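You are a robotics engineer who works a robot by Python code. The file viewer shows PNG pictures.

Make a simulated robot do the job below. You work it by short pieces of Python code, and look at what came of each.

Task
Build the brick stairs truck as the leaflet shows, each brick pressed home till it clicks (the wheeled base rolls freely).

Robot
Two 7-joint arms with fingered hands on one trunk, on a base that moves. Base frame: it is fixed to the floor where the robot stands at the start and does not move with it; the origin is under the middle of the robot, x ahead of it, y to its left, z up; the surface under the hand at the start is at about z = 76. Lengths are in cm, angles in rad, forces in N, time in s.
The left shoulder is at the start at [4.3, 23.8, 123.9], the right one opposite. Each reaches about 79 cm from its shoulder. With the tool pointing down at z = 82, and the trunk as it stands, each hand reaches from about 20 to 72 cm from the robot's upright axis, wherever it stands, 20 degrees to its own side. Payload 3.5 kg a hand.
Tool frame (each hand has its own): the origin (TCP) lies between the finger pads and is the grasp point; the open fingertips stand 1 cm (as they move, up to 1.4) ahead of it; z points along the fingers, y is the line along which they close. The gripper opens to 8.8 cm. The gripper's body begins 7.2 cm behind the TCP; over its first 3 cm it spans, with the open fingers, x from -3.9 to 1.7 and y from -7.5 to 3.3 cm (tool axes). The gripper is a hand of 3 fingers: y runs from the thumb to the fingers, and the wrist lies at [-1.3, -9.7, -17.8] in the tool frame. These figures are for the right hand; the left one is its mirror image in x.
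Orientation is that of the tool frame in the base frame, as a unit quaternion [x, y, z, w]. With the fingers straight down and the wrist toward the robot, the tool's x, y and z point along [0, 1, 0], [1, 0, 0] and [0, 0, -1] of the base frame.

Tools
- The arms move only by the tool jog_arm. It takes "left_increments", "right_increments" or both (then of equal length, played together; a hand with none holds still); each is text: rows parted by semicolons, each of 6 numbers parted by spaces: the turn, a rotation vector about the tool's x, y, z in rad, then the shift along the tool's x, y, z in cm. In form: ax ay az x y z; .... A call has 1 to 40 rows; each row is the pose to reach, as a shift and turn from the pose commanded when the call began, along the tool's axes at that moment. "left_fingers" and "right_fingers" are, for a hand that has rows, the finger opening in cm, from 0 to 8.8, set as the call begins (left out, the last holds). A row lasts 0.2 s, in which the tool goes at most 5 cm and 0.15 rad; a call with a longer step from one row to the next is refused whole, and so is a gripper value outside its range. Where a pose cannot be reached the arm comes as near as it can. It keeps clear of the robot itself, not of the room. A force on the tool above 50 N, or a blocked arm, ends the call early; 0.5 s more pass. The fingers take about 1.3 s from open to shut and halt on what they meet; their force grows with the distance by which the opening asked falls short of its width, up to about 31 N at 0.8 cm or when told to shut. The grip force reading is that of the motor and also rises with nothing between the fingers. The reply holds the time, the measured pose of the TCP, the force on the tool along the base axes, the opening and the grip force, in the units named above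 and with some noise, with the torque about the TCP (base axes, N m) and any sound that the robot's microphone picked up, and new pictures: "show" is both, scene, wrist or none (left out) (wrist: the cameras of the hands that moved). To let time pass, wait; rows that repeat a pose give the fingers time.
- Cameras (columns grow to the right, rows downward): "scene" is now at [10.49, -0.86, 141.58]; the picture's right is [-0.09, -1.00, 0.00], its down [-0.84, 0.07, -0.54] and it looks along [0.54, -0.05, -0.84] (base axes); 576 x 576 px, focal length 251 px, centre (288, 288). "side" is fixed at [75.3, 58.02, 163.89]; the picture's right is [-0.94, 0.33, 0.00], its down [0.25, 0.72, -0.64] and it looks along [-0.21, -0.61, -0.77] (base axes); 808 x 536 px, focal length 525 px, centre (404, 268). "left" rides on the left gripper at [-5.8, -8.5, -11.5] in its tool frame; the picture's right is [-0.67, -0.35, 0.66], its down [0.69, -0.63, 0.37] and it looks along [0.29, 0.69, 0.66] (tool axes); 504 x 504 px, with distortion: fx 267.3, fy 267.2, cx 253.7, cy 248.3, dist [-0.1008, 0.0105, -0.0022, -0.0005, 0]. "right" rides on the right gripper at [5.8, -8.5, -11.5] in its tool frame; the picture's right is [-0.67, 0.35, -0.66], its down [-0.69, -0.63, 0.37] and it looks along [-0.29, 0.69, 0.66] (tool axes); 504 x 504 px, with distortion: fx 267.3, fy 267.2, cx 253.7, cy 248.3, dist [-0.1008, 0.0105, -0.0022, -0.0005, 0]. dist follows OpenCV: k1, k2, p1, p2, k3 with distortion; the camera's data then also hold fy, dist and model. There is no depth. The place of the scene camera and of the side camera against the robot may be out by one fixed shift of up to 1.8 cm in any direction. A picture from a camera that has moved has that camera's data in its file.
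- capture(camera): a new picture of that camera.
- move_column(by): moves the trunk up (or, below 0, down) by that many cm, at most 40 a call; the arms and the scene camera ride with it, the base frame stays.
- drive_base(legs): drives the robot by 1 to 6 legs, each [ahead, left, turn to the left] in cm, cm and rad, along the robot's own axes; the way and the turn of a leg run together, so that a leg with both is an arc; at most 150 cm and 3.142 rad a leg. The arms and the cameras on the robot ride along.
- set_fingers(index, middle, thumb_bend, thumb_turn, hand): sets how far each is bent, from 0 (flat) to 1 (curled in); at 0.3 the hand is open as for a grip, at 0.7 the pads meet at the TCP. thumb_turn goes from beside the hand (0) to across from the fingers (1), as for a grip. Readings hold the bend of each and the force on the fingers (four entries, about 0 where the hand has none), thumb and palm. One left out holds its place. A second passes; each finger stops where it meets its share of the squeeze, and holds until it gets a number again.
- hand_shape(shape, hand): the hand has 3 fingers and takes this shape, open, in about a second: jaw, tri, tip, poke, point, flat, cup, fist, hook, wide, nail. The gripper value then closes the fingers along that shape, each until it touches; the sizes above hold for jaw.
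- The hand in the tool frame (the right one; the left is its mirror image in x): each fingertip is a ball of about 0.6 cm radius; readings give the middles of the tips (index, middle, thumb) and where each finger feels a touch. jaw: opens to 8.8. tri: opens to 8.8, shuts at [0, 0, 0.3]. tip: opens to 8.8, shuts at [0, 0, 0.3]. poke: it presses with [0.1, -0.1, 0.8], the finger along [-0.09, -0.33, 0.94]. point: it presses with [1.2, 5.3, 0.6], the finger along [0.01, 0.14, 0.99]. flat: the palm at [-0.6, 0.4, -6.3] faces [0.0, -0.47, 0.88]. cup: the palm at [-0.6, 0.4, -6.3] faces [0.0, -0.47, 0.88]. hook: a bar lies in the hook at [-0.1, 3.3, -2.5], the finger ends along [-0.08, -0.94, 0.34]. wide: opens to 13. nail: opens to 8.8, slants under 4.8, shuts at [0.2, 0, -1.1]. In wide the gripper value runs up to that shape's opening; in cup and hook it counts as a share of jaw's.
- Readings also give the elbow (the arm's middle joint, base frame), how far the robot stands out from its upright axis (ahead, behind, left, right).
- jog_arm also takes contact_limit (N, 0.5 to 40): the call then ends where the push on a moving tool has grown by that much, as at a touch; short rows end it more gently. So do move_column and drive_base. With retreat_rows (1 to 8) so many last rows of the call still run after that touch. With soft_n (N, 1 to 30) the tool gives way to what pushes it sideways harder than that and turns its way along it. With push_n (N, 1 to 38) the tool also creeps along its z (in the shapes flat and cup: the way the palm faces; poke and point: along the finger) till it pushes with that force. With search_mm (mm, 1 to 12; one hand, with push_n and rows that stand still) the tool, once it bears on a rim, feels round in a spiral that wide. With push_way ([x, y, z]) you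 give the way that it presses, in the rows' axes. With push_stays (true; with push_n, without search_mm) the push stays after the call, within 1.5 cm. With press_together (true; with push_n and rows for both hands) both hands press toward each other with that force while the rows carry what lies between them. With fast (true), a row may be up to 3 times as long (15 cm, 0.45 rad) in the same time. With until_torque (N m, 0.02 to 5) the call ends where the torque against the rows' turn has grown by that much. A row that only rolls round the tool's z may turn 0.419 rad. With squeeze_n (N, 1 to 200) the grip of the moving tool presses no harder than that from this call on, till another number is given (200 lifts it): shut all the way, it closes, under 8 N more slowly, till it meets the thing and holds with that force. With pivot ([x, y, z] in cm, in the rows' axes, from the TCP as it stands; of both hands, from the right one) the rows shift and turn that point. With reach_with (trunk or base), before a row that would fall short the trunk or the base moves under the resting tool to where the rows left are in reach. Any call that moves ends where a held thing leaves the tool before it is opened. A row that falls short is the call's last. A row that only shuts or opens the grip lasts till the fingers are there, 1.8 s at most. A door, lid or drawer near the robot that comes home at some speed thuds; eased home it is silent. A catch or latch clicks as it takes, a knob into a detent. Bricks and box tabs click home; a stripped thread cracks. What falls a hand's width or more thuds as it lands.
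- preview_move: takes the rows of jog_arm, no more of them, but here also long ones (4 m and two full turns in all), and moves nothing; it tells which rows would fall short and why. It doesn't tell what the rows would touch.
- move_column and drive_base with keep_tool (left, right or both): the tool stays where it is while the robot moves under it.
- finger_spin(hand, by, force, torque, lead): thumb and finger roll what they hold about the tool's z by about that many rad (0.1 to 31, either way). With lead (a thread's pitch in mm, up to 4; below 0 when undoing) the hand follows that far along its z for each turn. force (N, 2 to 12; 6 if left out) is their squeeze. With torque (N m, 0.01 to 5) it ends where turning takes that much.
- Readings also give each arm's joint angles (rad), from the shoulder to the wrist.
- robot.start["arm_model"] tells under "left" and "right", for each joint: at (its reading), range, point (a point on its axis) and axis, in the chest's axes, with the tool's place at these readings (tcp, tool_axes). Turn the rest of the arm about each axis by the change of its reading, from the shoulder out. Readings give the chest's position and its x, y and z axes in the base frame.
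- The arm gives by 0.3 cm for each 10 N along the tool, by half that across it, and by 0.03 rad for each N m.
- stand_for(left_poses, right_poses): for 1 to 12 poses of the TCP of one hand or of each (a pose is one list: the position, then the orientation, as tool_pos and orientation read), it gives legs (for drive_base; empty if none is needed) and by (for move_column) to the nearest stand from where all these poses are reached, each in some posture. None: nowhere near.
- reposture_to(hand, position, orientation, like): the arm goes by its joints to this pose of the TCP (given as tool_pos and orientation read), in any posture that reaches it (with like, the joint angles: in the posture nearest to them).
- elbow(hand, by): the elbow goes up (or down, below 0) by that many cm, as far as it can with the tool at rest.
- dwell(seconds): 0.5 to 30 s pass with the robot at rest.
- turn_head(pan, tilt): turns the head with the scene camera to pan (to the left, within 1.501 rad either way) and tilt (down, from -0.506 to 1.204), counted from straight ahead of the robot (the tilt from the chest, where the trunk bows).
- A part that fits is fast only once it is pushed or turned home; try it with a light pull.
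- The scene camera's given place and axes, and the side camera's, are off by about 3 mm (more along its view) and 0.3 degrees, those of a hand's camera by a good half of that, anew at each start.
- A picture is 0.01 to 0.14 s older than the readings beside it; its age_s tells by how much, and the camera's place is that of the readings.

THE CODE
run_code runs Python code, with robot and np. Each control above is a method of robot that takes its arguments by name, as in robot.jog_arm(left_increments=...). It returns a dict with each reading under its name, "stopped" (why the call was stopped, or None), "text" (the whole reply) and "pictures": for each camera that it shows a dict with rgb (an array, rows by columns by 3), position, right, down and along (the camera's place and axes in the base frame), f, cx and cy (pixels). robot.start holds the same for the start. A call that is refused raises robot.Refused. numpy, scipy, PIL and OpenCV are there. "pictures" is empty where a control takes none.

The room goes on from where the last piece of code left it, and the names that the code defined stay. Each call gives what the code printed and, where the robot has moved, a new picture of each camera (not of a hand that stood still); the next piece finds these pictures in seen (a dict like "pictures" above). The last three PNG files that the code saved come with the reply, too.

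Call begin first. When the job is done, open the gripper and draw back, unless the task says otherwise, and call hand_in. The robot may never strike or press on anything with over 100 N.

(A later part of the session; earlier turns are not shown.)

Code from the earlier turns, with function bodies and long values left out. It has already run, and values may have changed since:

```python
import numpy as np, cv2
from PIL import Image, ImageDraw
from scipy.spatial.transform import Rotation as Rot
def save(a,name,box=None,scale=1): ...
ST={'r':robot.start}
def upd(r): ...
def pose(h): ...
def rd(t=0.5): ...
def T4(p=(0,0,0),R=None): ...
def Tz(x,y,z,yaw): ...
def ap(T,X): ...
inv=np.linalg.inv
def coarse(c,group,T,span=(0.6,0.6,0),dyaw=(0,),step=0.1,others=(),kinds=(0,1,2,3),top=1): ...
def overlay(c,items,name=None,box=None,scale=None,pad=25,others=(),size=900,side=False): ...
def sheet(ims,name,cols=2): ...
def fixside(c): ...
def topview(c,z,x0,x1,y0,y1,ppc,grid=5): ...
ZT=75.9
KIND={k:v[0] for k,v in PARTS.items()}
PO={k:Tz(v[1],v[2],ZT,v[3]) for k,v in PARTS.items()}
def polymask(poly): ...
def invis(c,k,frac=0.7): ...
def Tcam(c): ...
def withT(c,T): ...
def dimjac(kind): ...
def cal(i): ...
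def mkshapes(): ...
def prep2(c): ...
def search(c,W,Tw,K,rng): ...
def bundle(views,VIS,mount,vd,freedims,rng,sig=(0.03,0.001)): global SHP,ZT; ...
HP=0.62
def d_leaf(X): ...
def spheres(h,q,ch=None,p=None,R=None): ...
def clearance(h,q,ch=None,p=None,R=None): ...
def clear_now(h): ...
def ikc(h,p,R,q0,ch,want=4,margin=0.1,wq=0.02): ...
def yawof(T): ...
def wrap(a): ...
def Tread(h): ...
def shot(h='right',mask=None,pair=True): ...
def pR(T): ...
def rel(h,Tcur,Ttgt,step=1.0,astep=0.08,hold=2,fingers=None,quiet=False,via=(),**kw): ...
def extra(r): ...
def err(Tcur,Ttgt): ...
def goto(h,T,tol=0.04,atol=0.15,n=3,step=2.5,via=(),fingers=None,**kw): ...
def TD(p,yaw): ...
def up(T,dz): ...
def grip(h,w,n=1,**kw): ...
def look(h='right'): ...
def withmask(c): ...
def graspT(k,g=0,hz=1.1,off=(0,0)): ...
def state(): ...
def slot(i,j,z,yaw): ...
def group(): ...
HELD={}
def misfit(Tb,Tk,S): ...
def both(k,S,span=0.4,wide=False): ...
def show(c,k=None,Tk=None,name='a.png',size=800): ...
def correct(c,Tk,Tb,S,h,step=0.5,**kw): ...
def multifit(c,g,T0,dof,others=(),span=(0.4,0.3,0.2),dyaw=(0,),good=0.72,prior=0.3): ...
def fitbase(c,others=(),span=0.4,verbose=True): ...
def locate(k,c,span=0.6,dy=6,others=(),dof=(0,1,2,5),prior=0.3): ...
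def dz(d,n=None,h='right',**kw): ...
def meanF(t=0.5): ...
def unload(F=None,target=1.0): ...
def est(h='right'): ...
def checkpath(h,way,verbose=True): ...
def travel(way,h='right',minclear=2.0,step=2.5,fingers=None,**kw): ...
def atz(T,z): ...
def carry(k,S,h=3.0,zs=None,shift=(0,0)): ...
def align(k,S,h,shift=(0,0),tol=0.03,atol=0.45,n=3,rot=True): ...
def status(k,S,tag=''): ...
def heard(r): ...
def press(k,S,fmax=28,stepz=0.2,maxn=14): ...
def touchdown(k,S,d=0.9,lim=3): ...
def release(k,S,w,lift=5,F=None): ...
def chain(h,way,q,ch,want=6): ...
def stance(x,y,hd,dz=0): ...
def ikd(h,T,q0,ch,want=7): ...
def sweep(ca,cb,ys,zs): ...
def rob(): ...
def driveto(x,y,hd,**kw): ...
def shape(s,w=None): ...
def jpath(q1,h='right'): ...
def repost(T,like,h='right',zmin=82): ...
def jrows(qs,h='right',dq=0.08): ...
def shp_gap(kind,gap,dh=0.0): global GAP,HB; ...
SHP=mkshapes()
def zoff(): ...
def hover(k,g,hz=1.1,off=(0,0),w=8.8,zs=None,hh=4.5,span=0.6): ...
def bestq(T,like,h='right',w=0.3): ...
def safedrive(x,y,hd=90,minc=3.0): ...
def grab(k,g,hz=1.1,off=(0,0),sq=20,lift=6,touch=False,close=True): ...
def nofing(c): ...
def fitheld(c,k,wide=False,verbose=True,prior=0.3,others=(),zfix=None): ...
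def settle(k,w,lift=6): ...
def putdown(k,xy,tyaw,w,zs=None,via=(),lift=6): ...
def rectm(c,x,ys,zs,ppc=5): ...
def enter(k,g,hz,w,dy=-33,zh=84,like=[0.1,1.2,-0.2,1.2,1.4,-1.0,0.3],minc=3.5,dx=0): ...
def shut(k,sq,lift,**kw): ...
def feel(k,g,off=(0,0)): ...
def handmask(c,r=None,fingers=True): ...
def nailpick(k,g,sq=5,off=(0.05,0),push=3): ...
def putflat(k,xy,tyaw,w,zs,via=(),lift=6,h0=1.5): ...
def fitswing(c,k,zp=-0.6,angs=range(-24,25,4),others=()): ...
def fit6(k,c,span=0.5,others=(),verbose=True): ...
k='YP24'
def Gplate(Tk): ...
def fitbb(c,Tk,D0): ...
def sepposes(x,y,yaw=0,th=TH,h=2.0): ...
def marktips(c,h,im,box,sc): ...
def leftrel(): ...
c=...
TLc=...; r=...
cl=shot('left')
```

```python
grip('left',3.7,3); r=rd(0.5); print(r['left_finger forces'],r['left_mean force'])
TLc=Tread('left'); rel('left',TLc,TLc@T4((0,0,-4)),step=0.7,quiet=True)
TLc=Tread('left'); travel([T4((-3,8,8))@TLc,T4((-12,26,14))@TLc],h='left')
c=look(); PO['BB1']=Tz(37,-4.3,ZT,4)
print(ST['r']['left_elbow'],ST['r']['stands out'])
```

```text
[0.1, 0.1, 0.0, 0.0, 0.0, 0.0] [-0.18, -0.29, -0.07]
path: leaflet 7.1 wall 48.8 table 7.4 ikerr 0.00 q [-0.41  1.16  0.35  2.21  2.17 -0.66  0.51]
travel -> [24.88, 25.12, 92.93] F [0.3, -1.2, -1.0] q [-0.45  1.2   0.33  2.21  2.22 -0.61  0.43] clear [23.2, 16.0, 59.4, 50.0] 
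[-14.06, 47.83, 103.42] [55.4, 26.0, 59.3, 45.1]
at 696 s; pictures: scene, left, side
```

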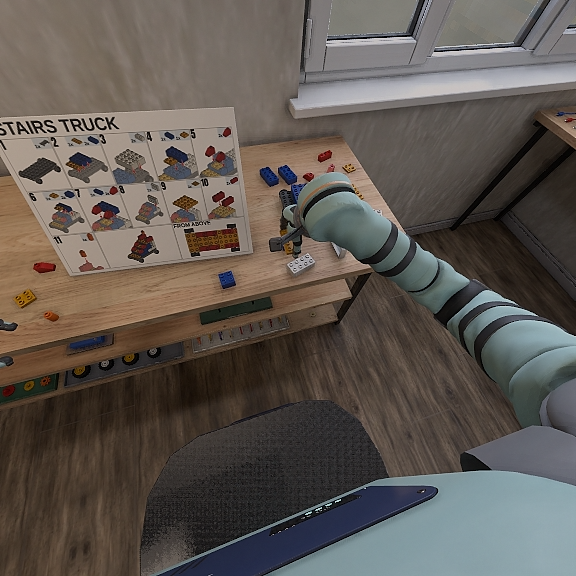

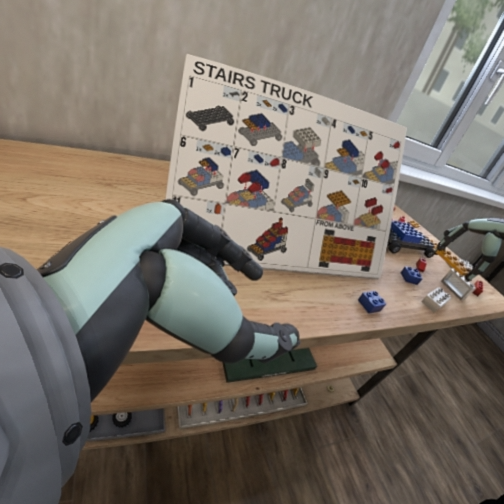

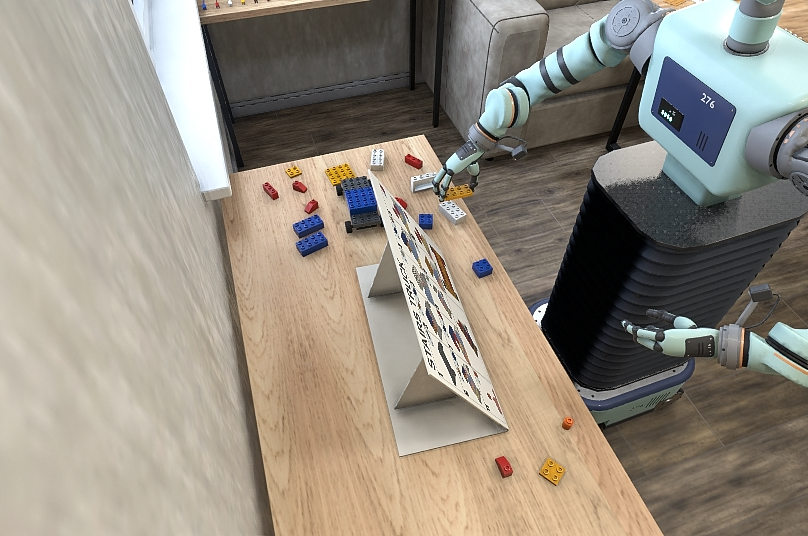

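```python
r=upd(robot.move_column(by=3)); print(r['right_tool_pos'],r['left_tool_pos'],r['trunk travel left (down, up)'])
safedrive(3,-14,0)
c=look(); Tk=fitheld(c,k); fitbase(c,[(SHP['p24'],Tk)],0.6)
SY=slot(0.5,1.5,0,90)
c,Tk,Tb=carry(k,SY,3.0,shift=(-0.3,0))
```

```text
[37.07, -19.72, 89.0] [24.93, 25.25, 95.97] [-22.8, 22.7]
drive clear leaflet 9.2 wall 31.8
robot [3.24, -14.17, -0.0] R [52.35, -29.51, 89.05] L [40.28, 15.46, 95.99] None []
held YP24 in tool [0.051 0.339 0.562] up [-0.058  0.005 -0.998] change [ 0.068 -0.024 -0.005] [ 2.89 -0.28  0.07] q 0.81
base p=[ 56.067 -31.697  78.957] yaw=-95.06 pitch=0.00 roll=0.00 q 0.86 moved [-0.273  0.06  -0.02 ]
path: leaflet 3.4 wall 27.7 table 12.4 ikerr 0.00 q [ 0.78  0.49 -0.72  1.76  0.83 -1.86  1.55]
travel -> [56.13, -25.01, 82.53] F [-0.4, -0.8, -0.1] q [ 0.76  0.46 -0.68  1.78  0.82 -1.89  1.52] clear [3.5, 18.0, 27.9, 11.9] 
held YP24 in tool [0.034 0.295 0.51 ] up [-0.054  0.014 -0.998] change [-0.044 -0.016  0.052] [-0.25  0.48  0.25] q 0.79
base p=[ 56.314 -31.67   78.893] yaw=-95.11 pitch=0.00 roll=0.00 q 0.78 moved [ 0.247  0.027 -0.064]
  misfit [-0.256 -0.317  3.143] [-0.71 -0.13  0.41]
at 702 s; pictures: scene, right, left, side, a.png
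```

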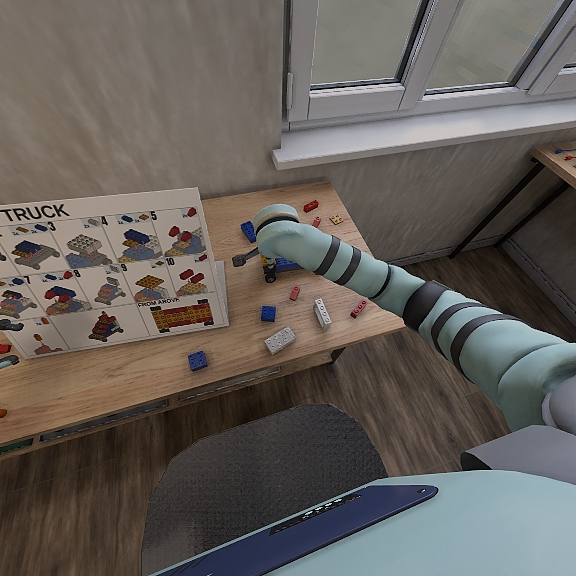

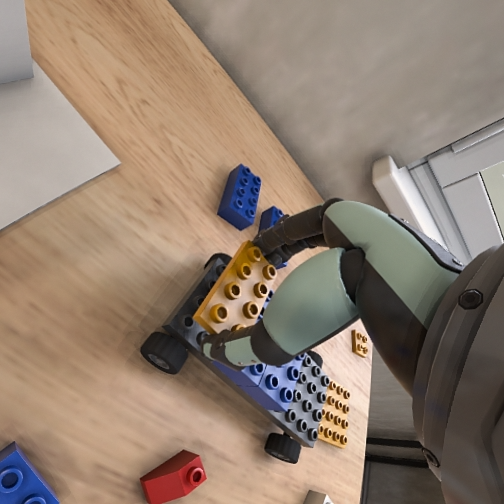

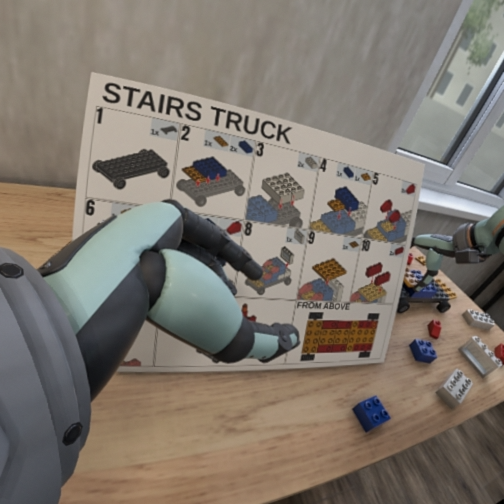

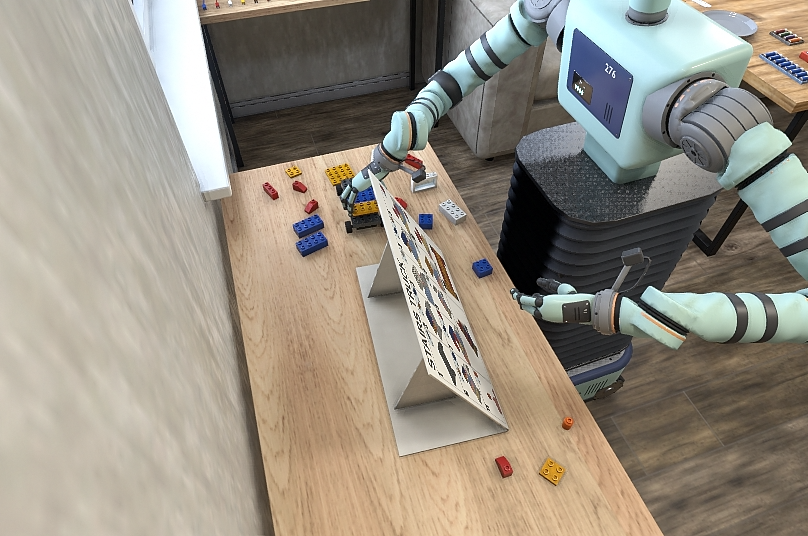

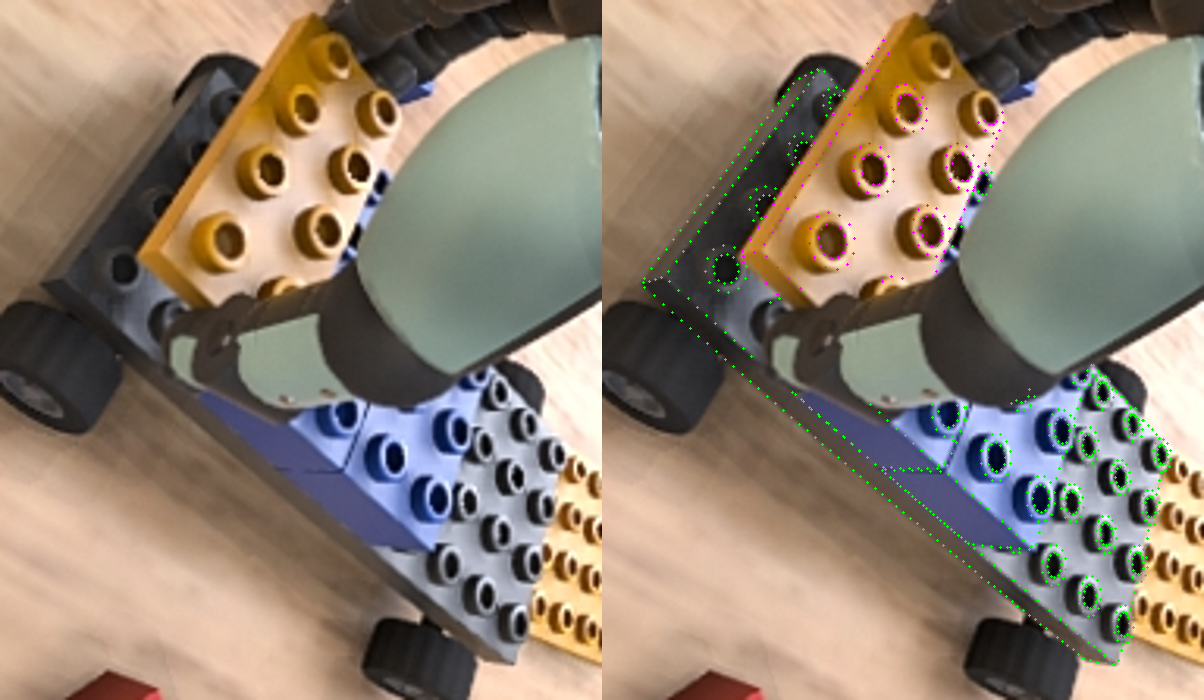

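```python
align(k,SY,2.6,shift=(-0.3,0),tol=0.08,n=2)
align(k,SY,1.1,shift=(-0.2,0),tol=0.08,n=2)
c,Tk,Tb=align(k,SY,0.7)
c,Tk,dp,da=touchdown(k,SY,d=0.6,lim=2.5)
show(c,k,Tk,size=700)
```

```text
align [ 0.043 -0.316  3.142] [-0.7  -0.09  0.46] q 0.81 0.78
  align [-0.015  0.093  3.117] [ 0.27  0.2  -0.02] q 0.82 0.78
  align [0.001 0.058 3.033] [ 0.15 -0.51 -0.09] q 0.83 0.82
  align [-0.099  0.059  3.034] [ 0.18 -0.44 -0.05] q 0.83 0.82
  align [-0.105 -0.042  3.096] [-0.26 -0.87 -1.33] q 0.78 0.80
  align [0.041 0.012 3.127] [-0.07  0.21  0.7 ] q 0.81 0.79
  align [-0.16   0.012  3.127] [-0.06  0.22  0.71] q 0.81 0.80
  align [0.03  0.055 3.07 ] [-0.03  0.09  0.18] q 0.80 0.80
  align [-0.059 -0.064  0.755] [ 0.34 -0.21 -0.14] q 0.83 0.79
  align [0.013 0.019 0.648] [-0.27 -0.14 -0.16] q 0.83 0.79
  >> ["stopped in row 7 (right hand): the force on the tool changed by as much as was asked; the commanded pose now lies on the row's line, as far along as the tool got"]
  F [-0.32, -0.15, 1.92] M [0.0, 0.04, 0.0] fingers [3.7, 12.1, 0.1, 0.0, 15.4, 0.0] 
   touch misfit [0.007 0.099 0.468] [-0.69 -0.38  0.07] held [0.057 0.258 0.502] q 0.83 0.79
at 711 s; pictures: scene, right, side, a.png
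```

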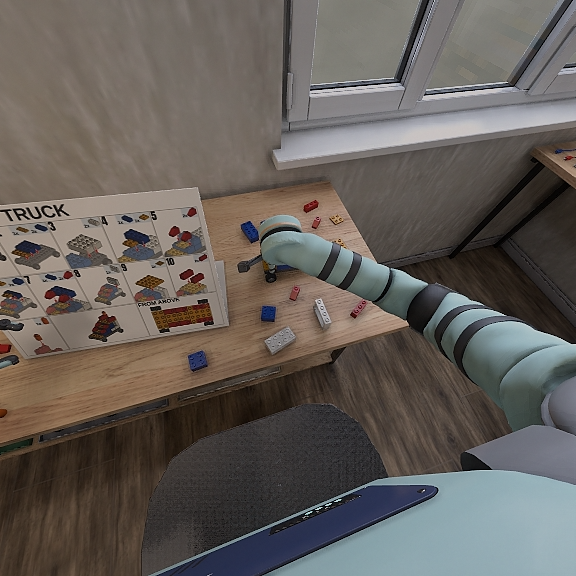

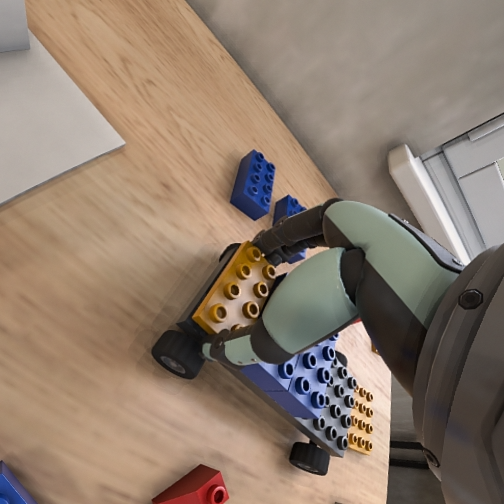

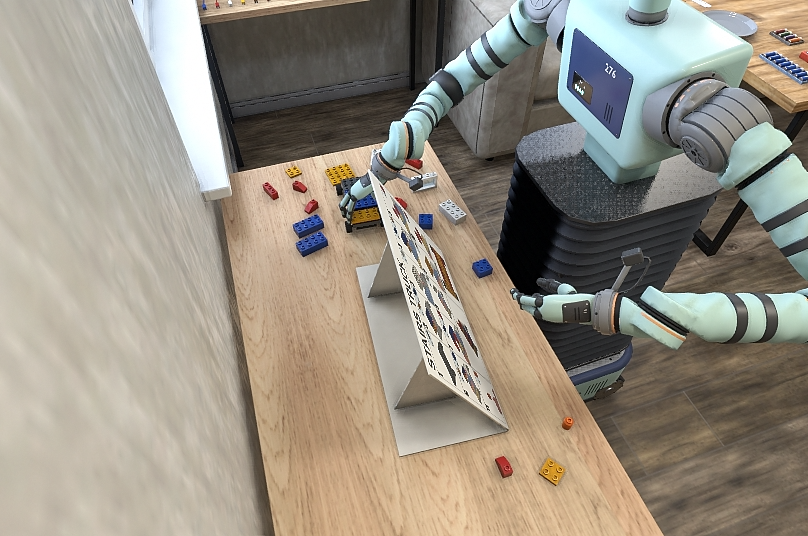

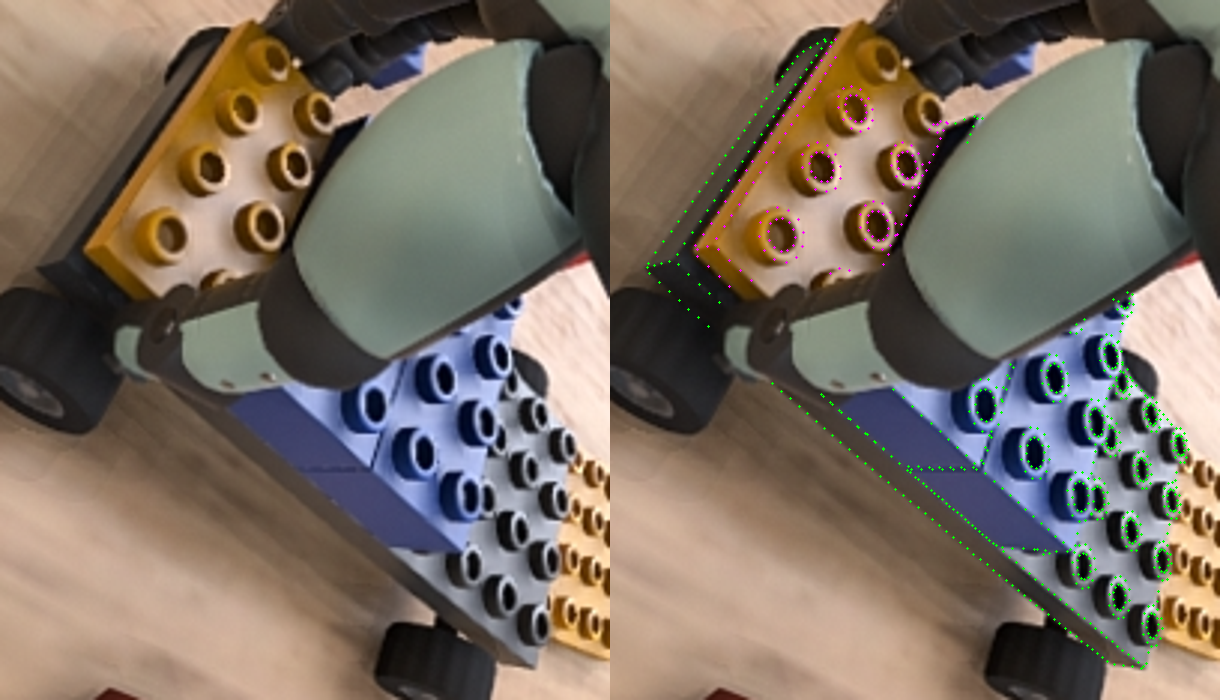

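```python
def seat(k,S,n=5,lim=2.5,zok=0.41,tol=0.06):
    for it in range(n):
        c,Tk,dp,da=status(k,S,'seat')
        if dp[2]<zok and np.abs(dp[:2]).max()<0.09: return True
        if np.abs(dp[:2]).max()>tol or abs(da[2])>0.8:
            correct(c,Tk,PO['base'],S,dp[2]+0.18,step=0.3)
        r=dz(0.5,8,contact_limit=lim); F=meanF()
    c,Tk,dp,da=status(k,S,'seat')
    return dp[2]<zok and np.abs(dp[:2]).max()<0.09
print(seat(k,SY,n=2))
```

```text
seat misfit [0.005 0.096 0.47 ] [-0.7  -0.37  0.08] held [0.059 0.255 0.499] q 0.84 0.79
  >> ["stopped in row 6 (right hand): the force on the tool changed by as much as was asked; the commanded pose now lies on the row's line, as far along as the tool got"]
  F [0.5, -0.02, 1.7] M [-0.01, 0.01, -0.02] fingers [3.5, 11.9, 0.0, 0.1, 15.8, 0.1] 
   seat misfit [-0.003 -0.044  0.406] [ 0.16 -0.04 -0.23] held [0.071 0.249 0.504] q 0.82 0.81
True
at 714 s; pictures: scene, side
```

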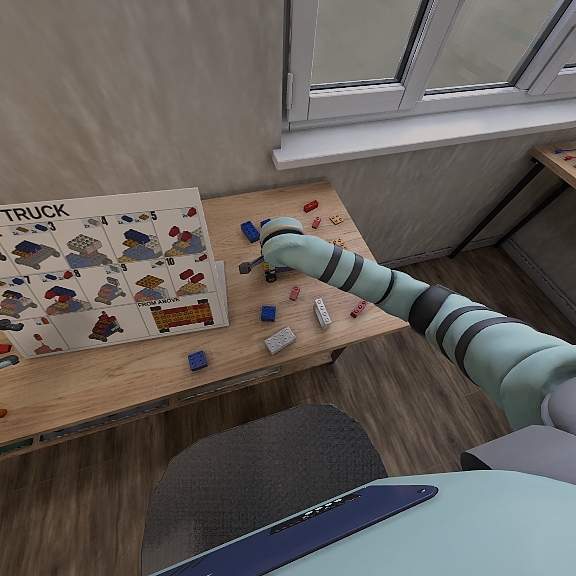

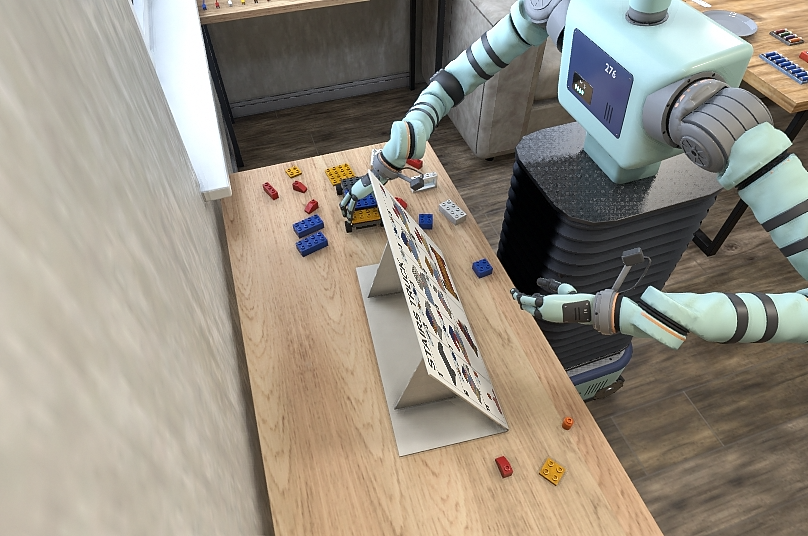

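```python
def press2(k,S,fmax=28,stepz=0.2,maxn=12,slip=0.2):
    clicked=False; z0=HELD[k][2,3]
    for i in range(maxn):
        r=dz(stepz,2); clicked|=heard(r); F=meanF(); clicked|=heard(ST['r'])
        c,Tk,dp,da=status(k,S); print('     touch',ST['r'].get('right_touch'))
        if clicked or F[2]>fmax or np.abs(da).max()>4 or np.abs(dp[:2]).max()>0.15 or z0-HELD[k][2,3]>slip: break
    return clicked,F
ok,F=press2(k,SY,fmax=24)
c=look(); show(c,k,c['tool']@HELD[k],size=700); print(ok)
```

```text
F [1.01, -0.5, 6.63] M [0.01, 0.17, -0.01] fingers [3.9, 12.4, 0.0, 0.0, 18.9, 0.0] 
    misfit [-0.008 -0.05   0.408] [ 0.02  0.3  -0.06] held [0.056 0.266 0.494] q 0.85 0.78
     touch [[0.65, 3.45, -0.07], [-0.71, 3.5, 0.28], [0.01, -3.13, 0.38]]
  F [-1.13, -0.69, 8.71] M [0.05, 0.21, -0.05] fingers [3.3, 11.6, 0.0, 0.0, 21.9, 0.0] 
    misfit [-0.011 -0.053  0.404] [ 0.12  0.21 -0.18] held [0.054 0.242 0.479] q 0.82 0.78
     touch [[0.76, 3.38, -0.1], [-0.69, 3.42, 0.28], [0.13, -3.24, 0.48]]
  F [-0.57, -0.15, 12.95] M [0.04, 0.39, -0.02] fingers [3.4, 11.6, 0.1, 0.0, 26.8, 0.0] 
    misfit [-0.018 -0.071  0.421] [-0.08  0.2  -0.18] held [0.064 0.229 0.454] q 0.84 0.78
     touch [[0.64, 3.38, -0.17], [-0.73, 3.42, 0.25], [0.21, -3.26, 0.44]]
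  F [-0.72, -0.58, 16.63] M [0.07, 0.58, 0.0] fingers [4.8, 10.2, 0.0, 0.0, 29.0, 0.1] 
    misfit [ 0.003 -0.033  0.377] [-0.03 -0.06 -0.12] held [0.056 0.252 0.422] q 0.83 0.79
     touch [[0.71, 3.34, -0.08], [-0.7, 3.42, 0.28], [0.23, -3.34, 0.62]]
  F [-1.19, -1.11, 19.84] M [0.1, 0.67, -0.03] fingers [5.1, 9.8, 0.1, 0.0, 31.5, 0.0] 
    misfit [-0.013 -0.053  0.39 ] [-0.12 -0.04 -0.27] held [0.031 0.222 0.389] q 0.80 0.78
     touch [[0.6, 3.47, -0.13], [-0.69, 3.47, 0.15], [0.21, -3.36, 0.64]]
  F [-0.52, -1.28, 24.25] M [0.13, 0.76, 0.01] fingers [6.4, 9.9, 0.0, 0.0, 34.9, 0.0] 
    misfit [-0.004 -0.034  0.371] [ 0.28  0.01 -0.11] held [0.011 0.254 0.398] q 0.82 0.80
     touch [[0.61, 3.56, 0.15], [-0.74, 3.36, 0.14], [0.15, -3.45, 0.45]]
False
at 722 s; pictures: scene, side, a.png
```

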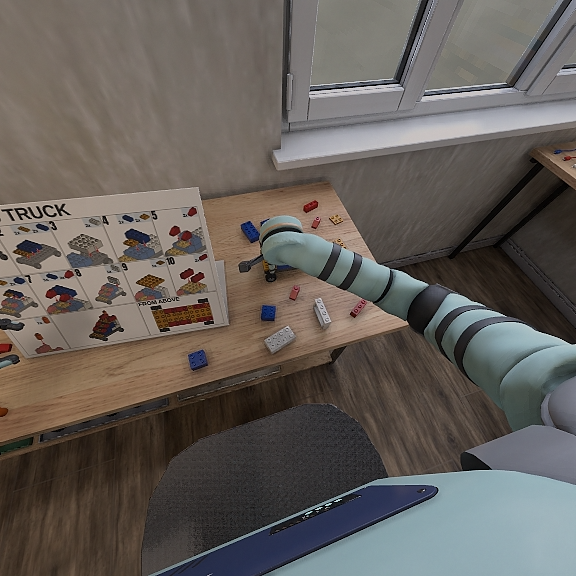

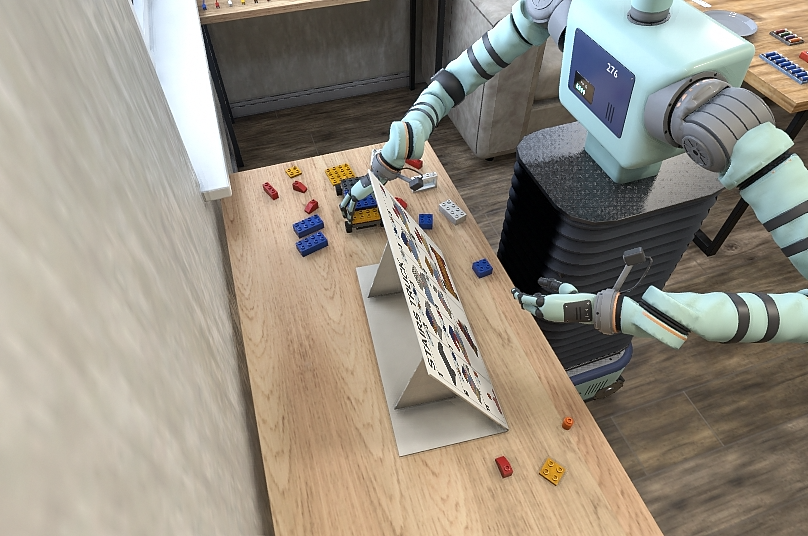

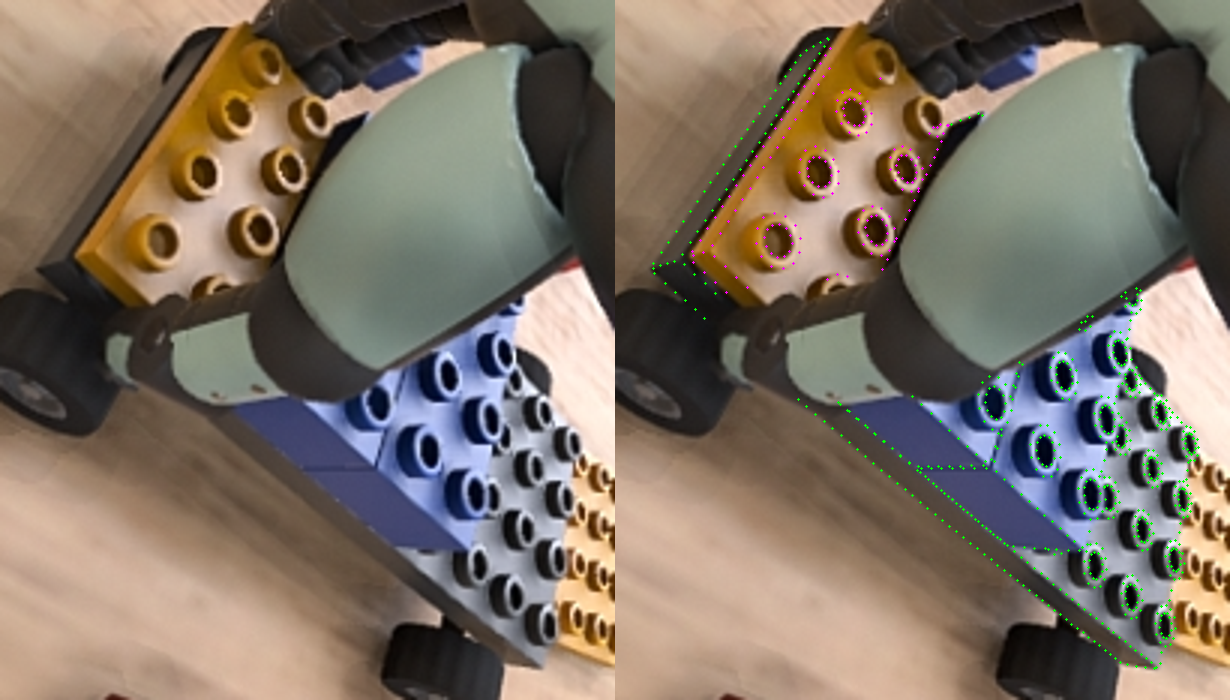

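```python
dz(-0.7,3); F=meanF()
for i in range(4):
    if F[2]<1.5: break
    dz(-max(0.08,(F[2]-1)/30),1); F=meanF()
status(k,SY)
grip('right',7.6,2); r=rd(0.5); print(r['right_finger forces'])
dz(-3.5,5)
def placed(k,S,c=None,span=0.3,dof=range(6)):
    c=c or look(); sh=SHP[KIND[k]]
    Tb=fitbase(c,[(sh,PO['base']@S)],0.4,verbose=False)
    T,q=multifit(c,sh,Tb@up(S,0.2),dof,[(s_,Tb@T_) for s_,T_ in group()],span=(span,span,0.3))
    dp,da=misfit(Tb,T,S); print('  placed',k,dp,da.round(2),'q %.2f %.2f'%(q,ST['qb'])); PO[k]=T; return c,T,dp,da
c,T,dp,da=placed(k,SY); show(c,k,T,size=700)
```

```text
F [-1.9, -0.64, 11.37] M [0.03, 0.28, -0.02] fingers [5.4, 11.1, 0.1, 0.0, 22.9, 0.1] 
  F [-1.75, 0.57, 4.04] M [0.01, 0.12, 0.08] fingers [5.6, 10.1, 0.1, 0.0, 19.1, 0.0] 
  F [-0.32, 0.21, 0.83] M [-0.01, 0.1, -0.01] fingers [6.1, 10.8, 0.0, 0.0, 18.2, 0.0] 
    misfit [-0.247 -0.098  0.666] [ 4.02 -3.1   1.77] held [0.213 0.251 0.202] q 0.56 0.76
[0.0, 0.1, 0.1, 0.1, 0.2, 0.0]
  placed YP24 [-0.06  -0.111  0.564] [ 0.97 -9.74  0.22] q 0.51 0.81
at 730 s; pictures: scene, right, side, a.png
```

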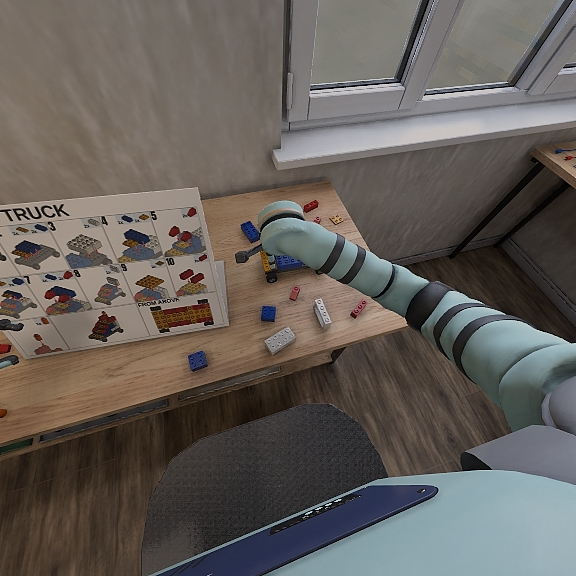

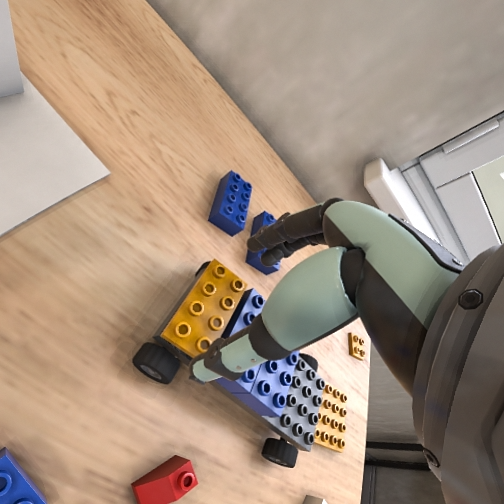

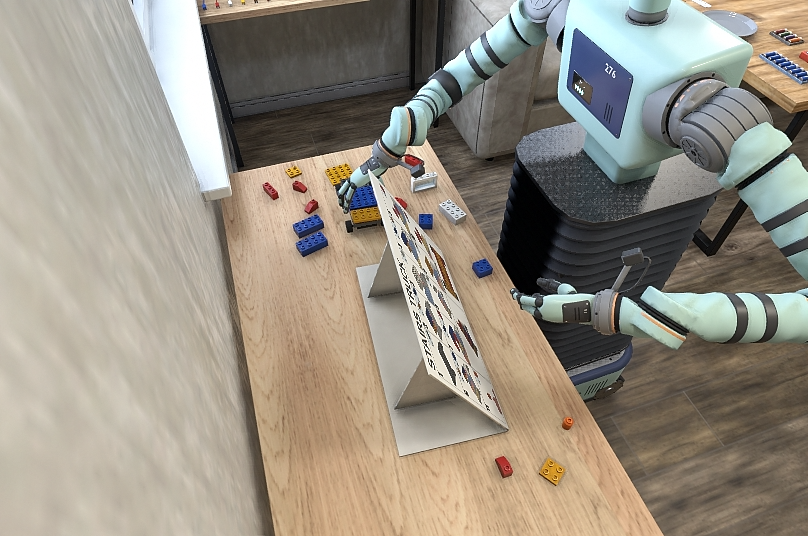

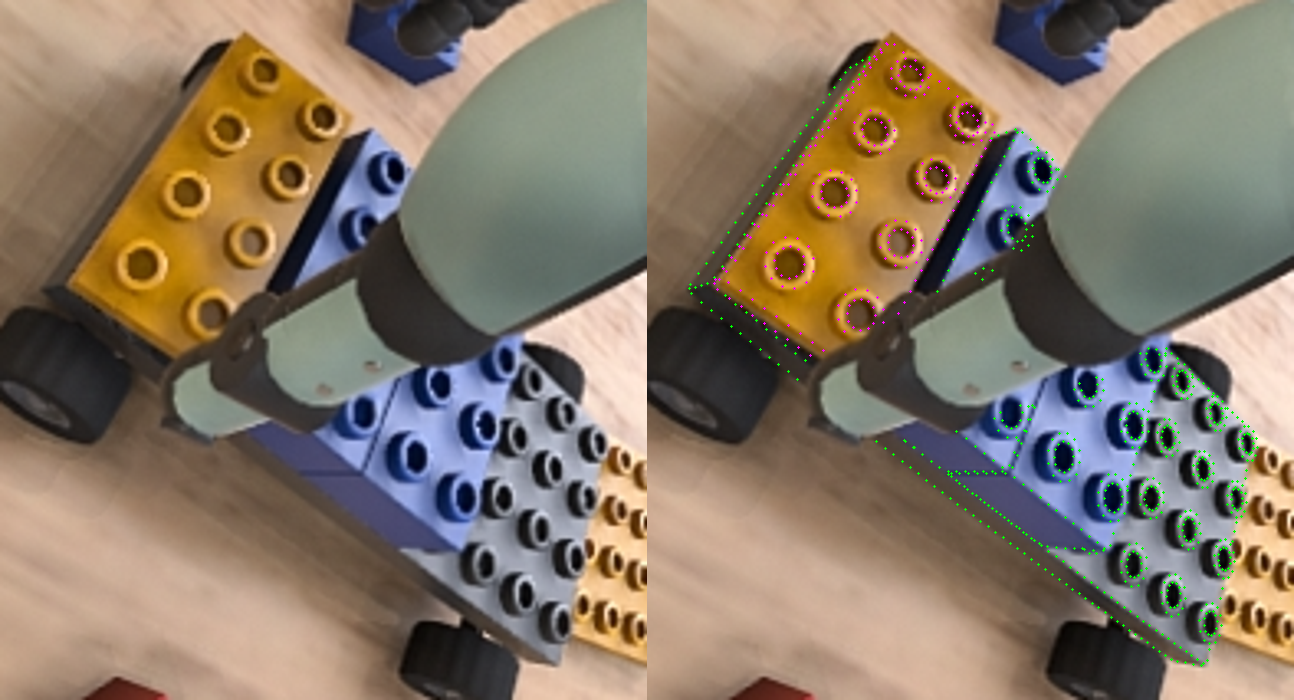

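```python
def placed(k,S,c=None,span=0.2,tilts=((0,0),),h0=0.35,verbose=True):
    c=c or look(); sh=SHP[KIND[k]]
    Tb=fitbase(c,[(sh,PO['base']@up(S,h0))],0.4,verbose=False); best=None
    for a,b in tilts:
        S2=up(S,h0+0.027*np.hypot(a,b)).copy(); S2[:3,:3]=Rot.from_euler('xy',[a,b],degrees=True).as_matrix()@S[:3,:3]
        T,q=multifit(c,sh,Tb@S2,range(6),[(s_,Tb@T_) for s_,T_ in group()],span=(span,span,0.3))
        if best is None or q>best[1]: best=(T,q)
    T,q=best
    dp,da=misfit(Tb,T,S); print('  placed',k,dp,da.round(2),'q %.2f %.2f'%(q,ST['qb'])); PO[k]=T; return c,T,dp,da
c,T,dp,da=placed(k,SY,tilts=[(0,-8),(0,-12),(0,-16),(3,-12),(-3,-12)]); show(c,k,T,size=700)
Lp=inv(PO['base'])@T; print(ap(Lp,SHP['p24'].v))
```

```text
placed YP24 [-0.117 -0.027  0.657] [ 5.04 -9.52  2.03] q 0.84 0.80
[[-4.848 -3.126  0.65 ]
 [-4.95  -3.182  1.259]
 [-7.917 -3.213  0.13 ]
 [-8.019 -3.269  0.739]
 [-5.117  3.16   1.183]
 [-5.218  3.104  1.792]
 [-8.186  3.073  0.664]
 [-8.287  3.017  1.273]]
at 730 s; pictures: a.png
```

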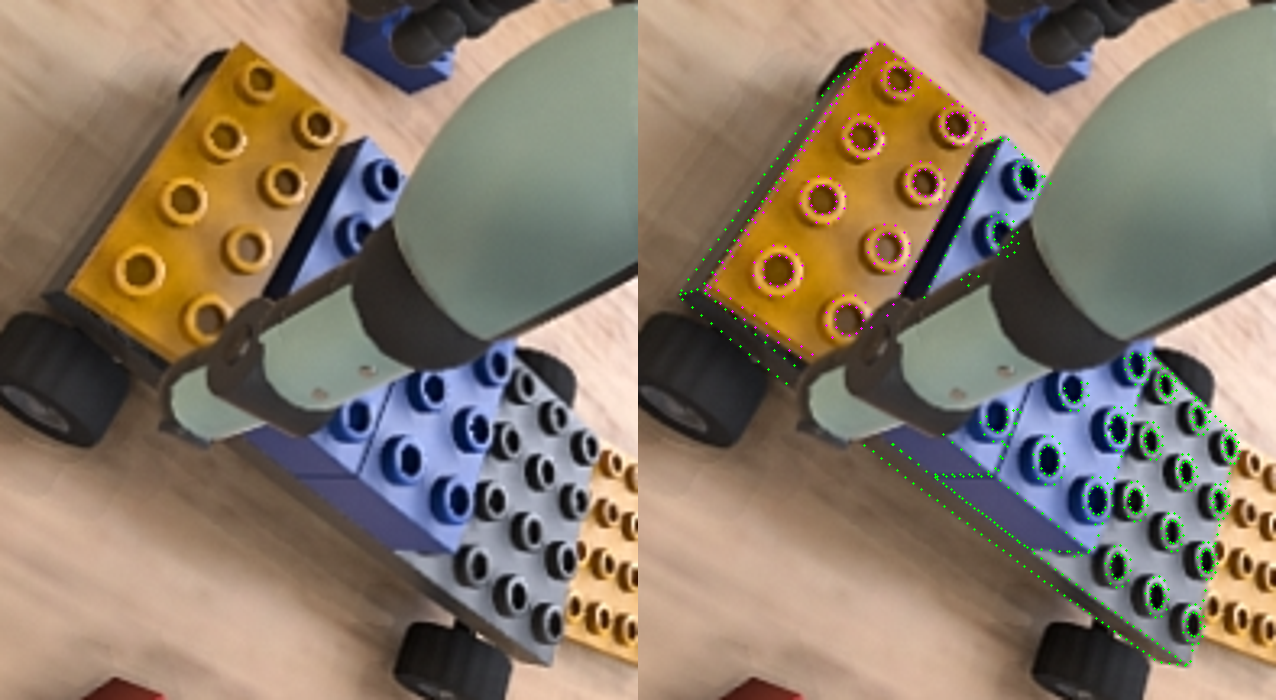

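```python
dz(-1.5,2); shape('poke'); r=rd(0.5); print(r['right_fingertips'],r['right_bend'])
PK=np.array([0.1,0.0,0.87])
def pokeT(Pw,yaw,h=0):
    T=TD(Pw,yaw)@T4(-PK); return up(T,h)
c,T,dp,da=placed(k,SY,tilts=[(5,-9.5)])
Pw=ap(T,[0,0,HP]); rel('right',c['tool'],pokeT(Pw,-5,1.3),step=1.0,quiet=True)
c,T,dp,da=placed(k,SY,tilts=[(5,-9.5)]); 
print(ap(inv(T)@c['tool'],PK))
save(c['rgb'],'a.png',box=(140,200,340,400),scale=4)
```

```text
[[0.14, 0.09, 0.26], [-0.73, -0.34, -3.8], [0.51, -0.2, -3.42]] [0.71, 0.93, 1.0, 1.0]
  placed YP24 [-0.143 -0.054  0.719] [ 4.99 -9.46  2.16] q 0.82 0.73
  placed YP24 [-0.146 -0.041  0.72 ] [ 5.32 -9.42  2.16] q 0.83 0.71
[ 0.126 -0.318  2.01 ]
at 734 s; pictures: scene, right, side, a.png
```

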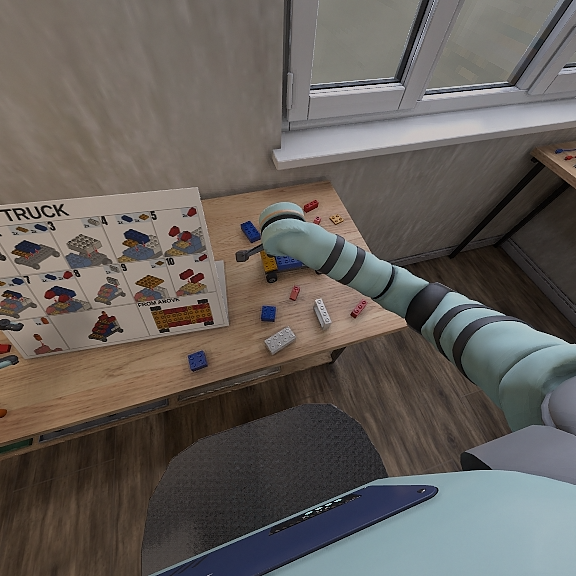

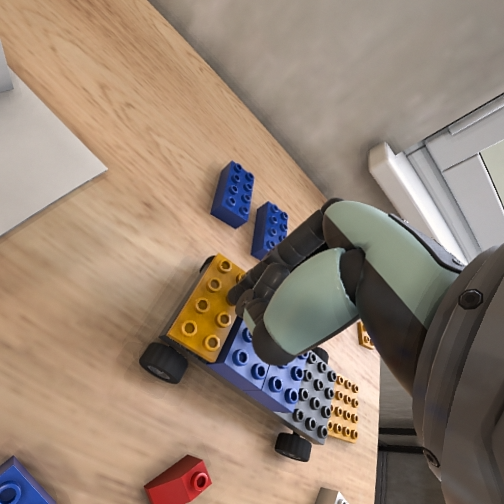

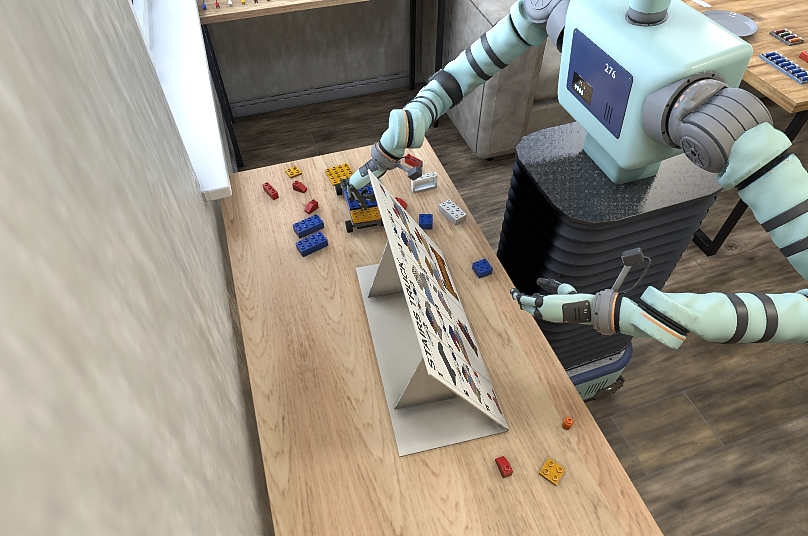

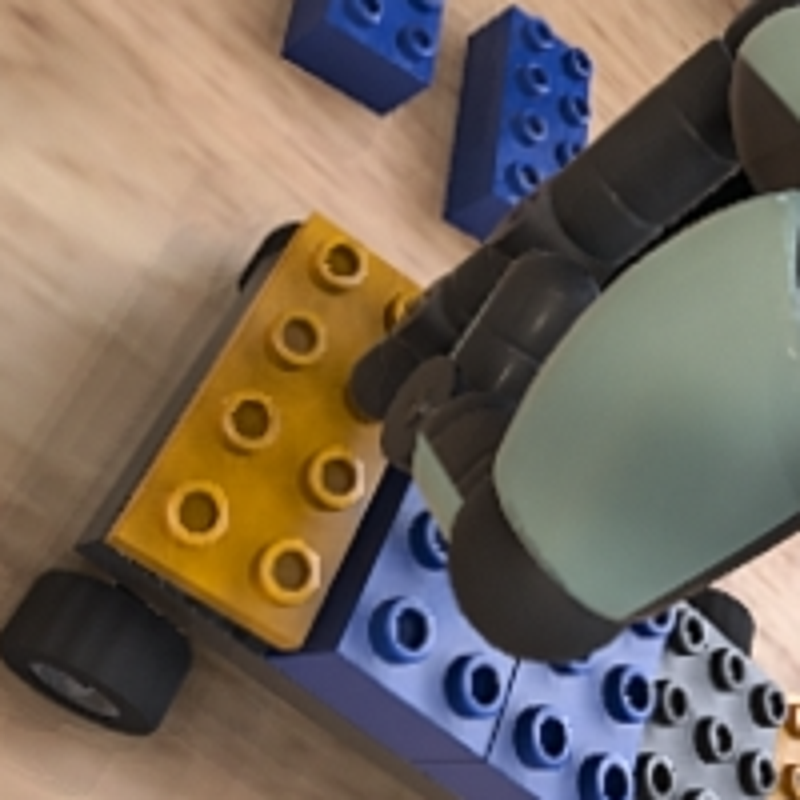

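```python
r=dz(2.0,20,contact_limit=2.0); F=meanF(); print(ST['r'].get('right_touch'))
c,T,dp,da=placed(k,SY,tilts=[(5,-9.5),(2,-4),(0,0)])
print(ap(inv(T)@c['tool'],PK))
show(c,k,T,size=700)
```

```text
>> ["stopped in row 17 (right hand): the force on the tool changed by as much as was asked; the commanded pose now lies on the row's line, as far along as the tool got"]
  F [0.01, -0.14, 0.67] M [0.0, 0.01, -0.05] fingers [0.1, 0.0, 0.1, 0.1, 0.0, 0.0] 
None
  placed YP24 [-0.014 -0.04   0.407] [ 0.11 -4.12 -0.12] q 0.70 0.73
[-0.053  0.165  0.838]
at 739 s; pictures: scene, right, side, a.png
```

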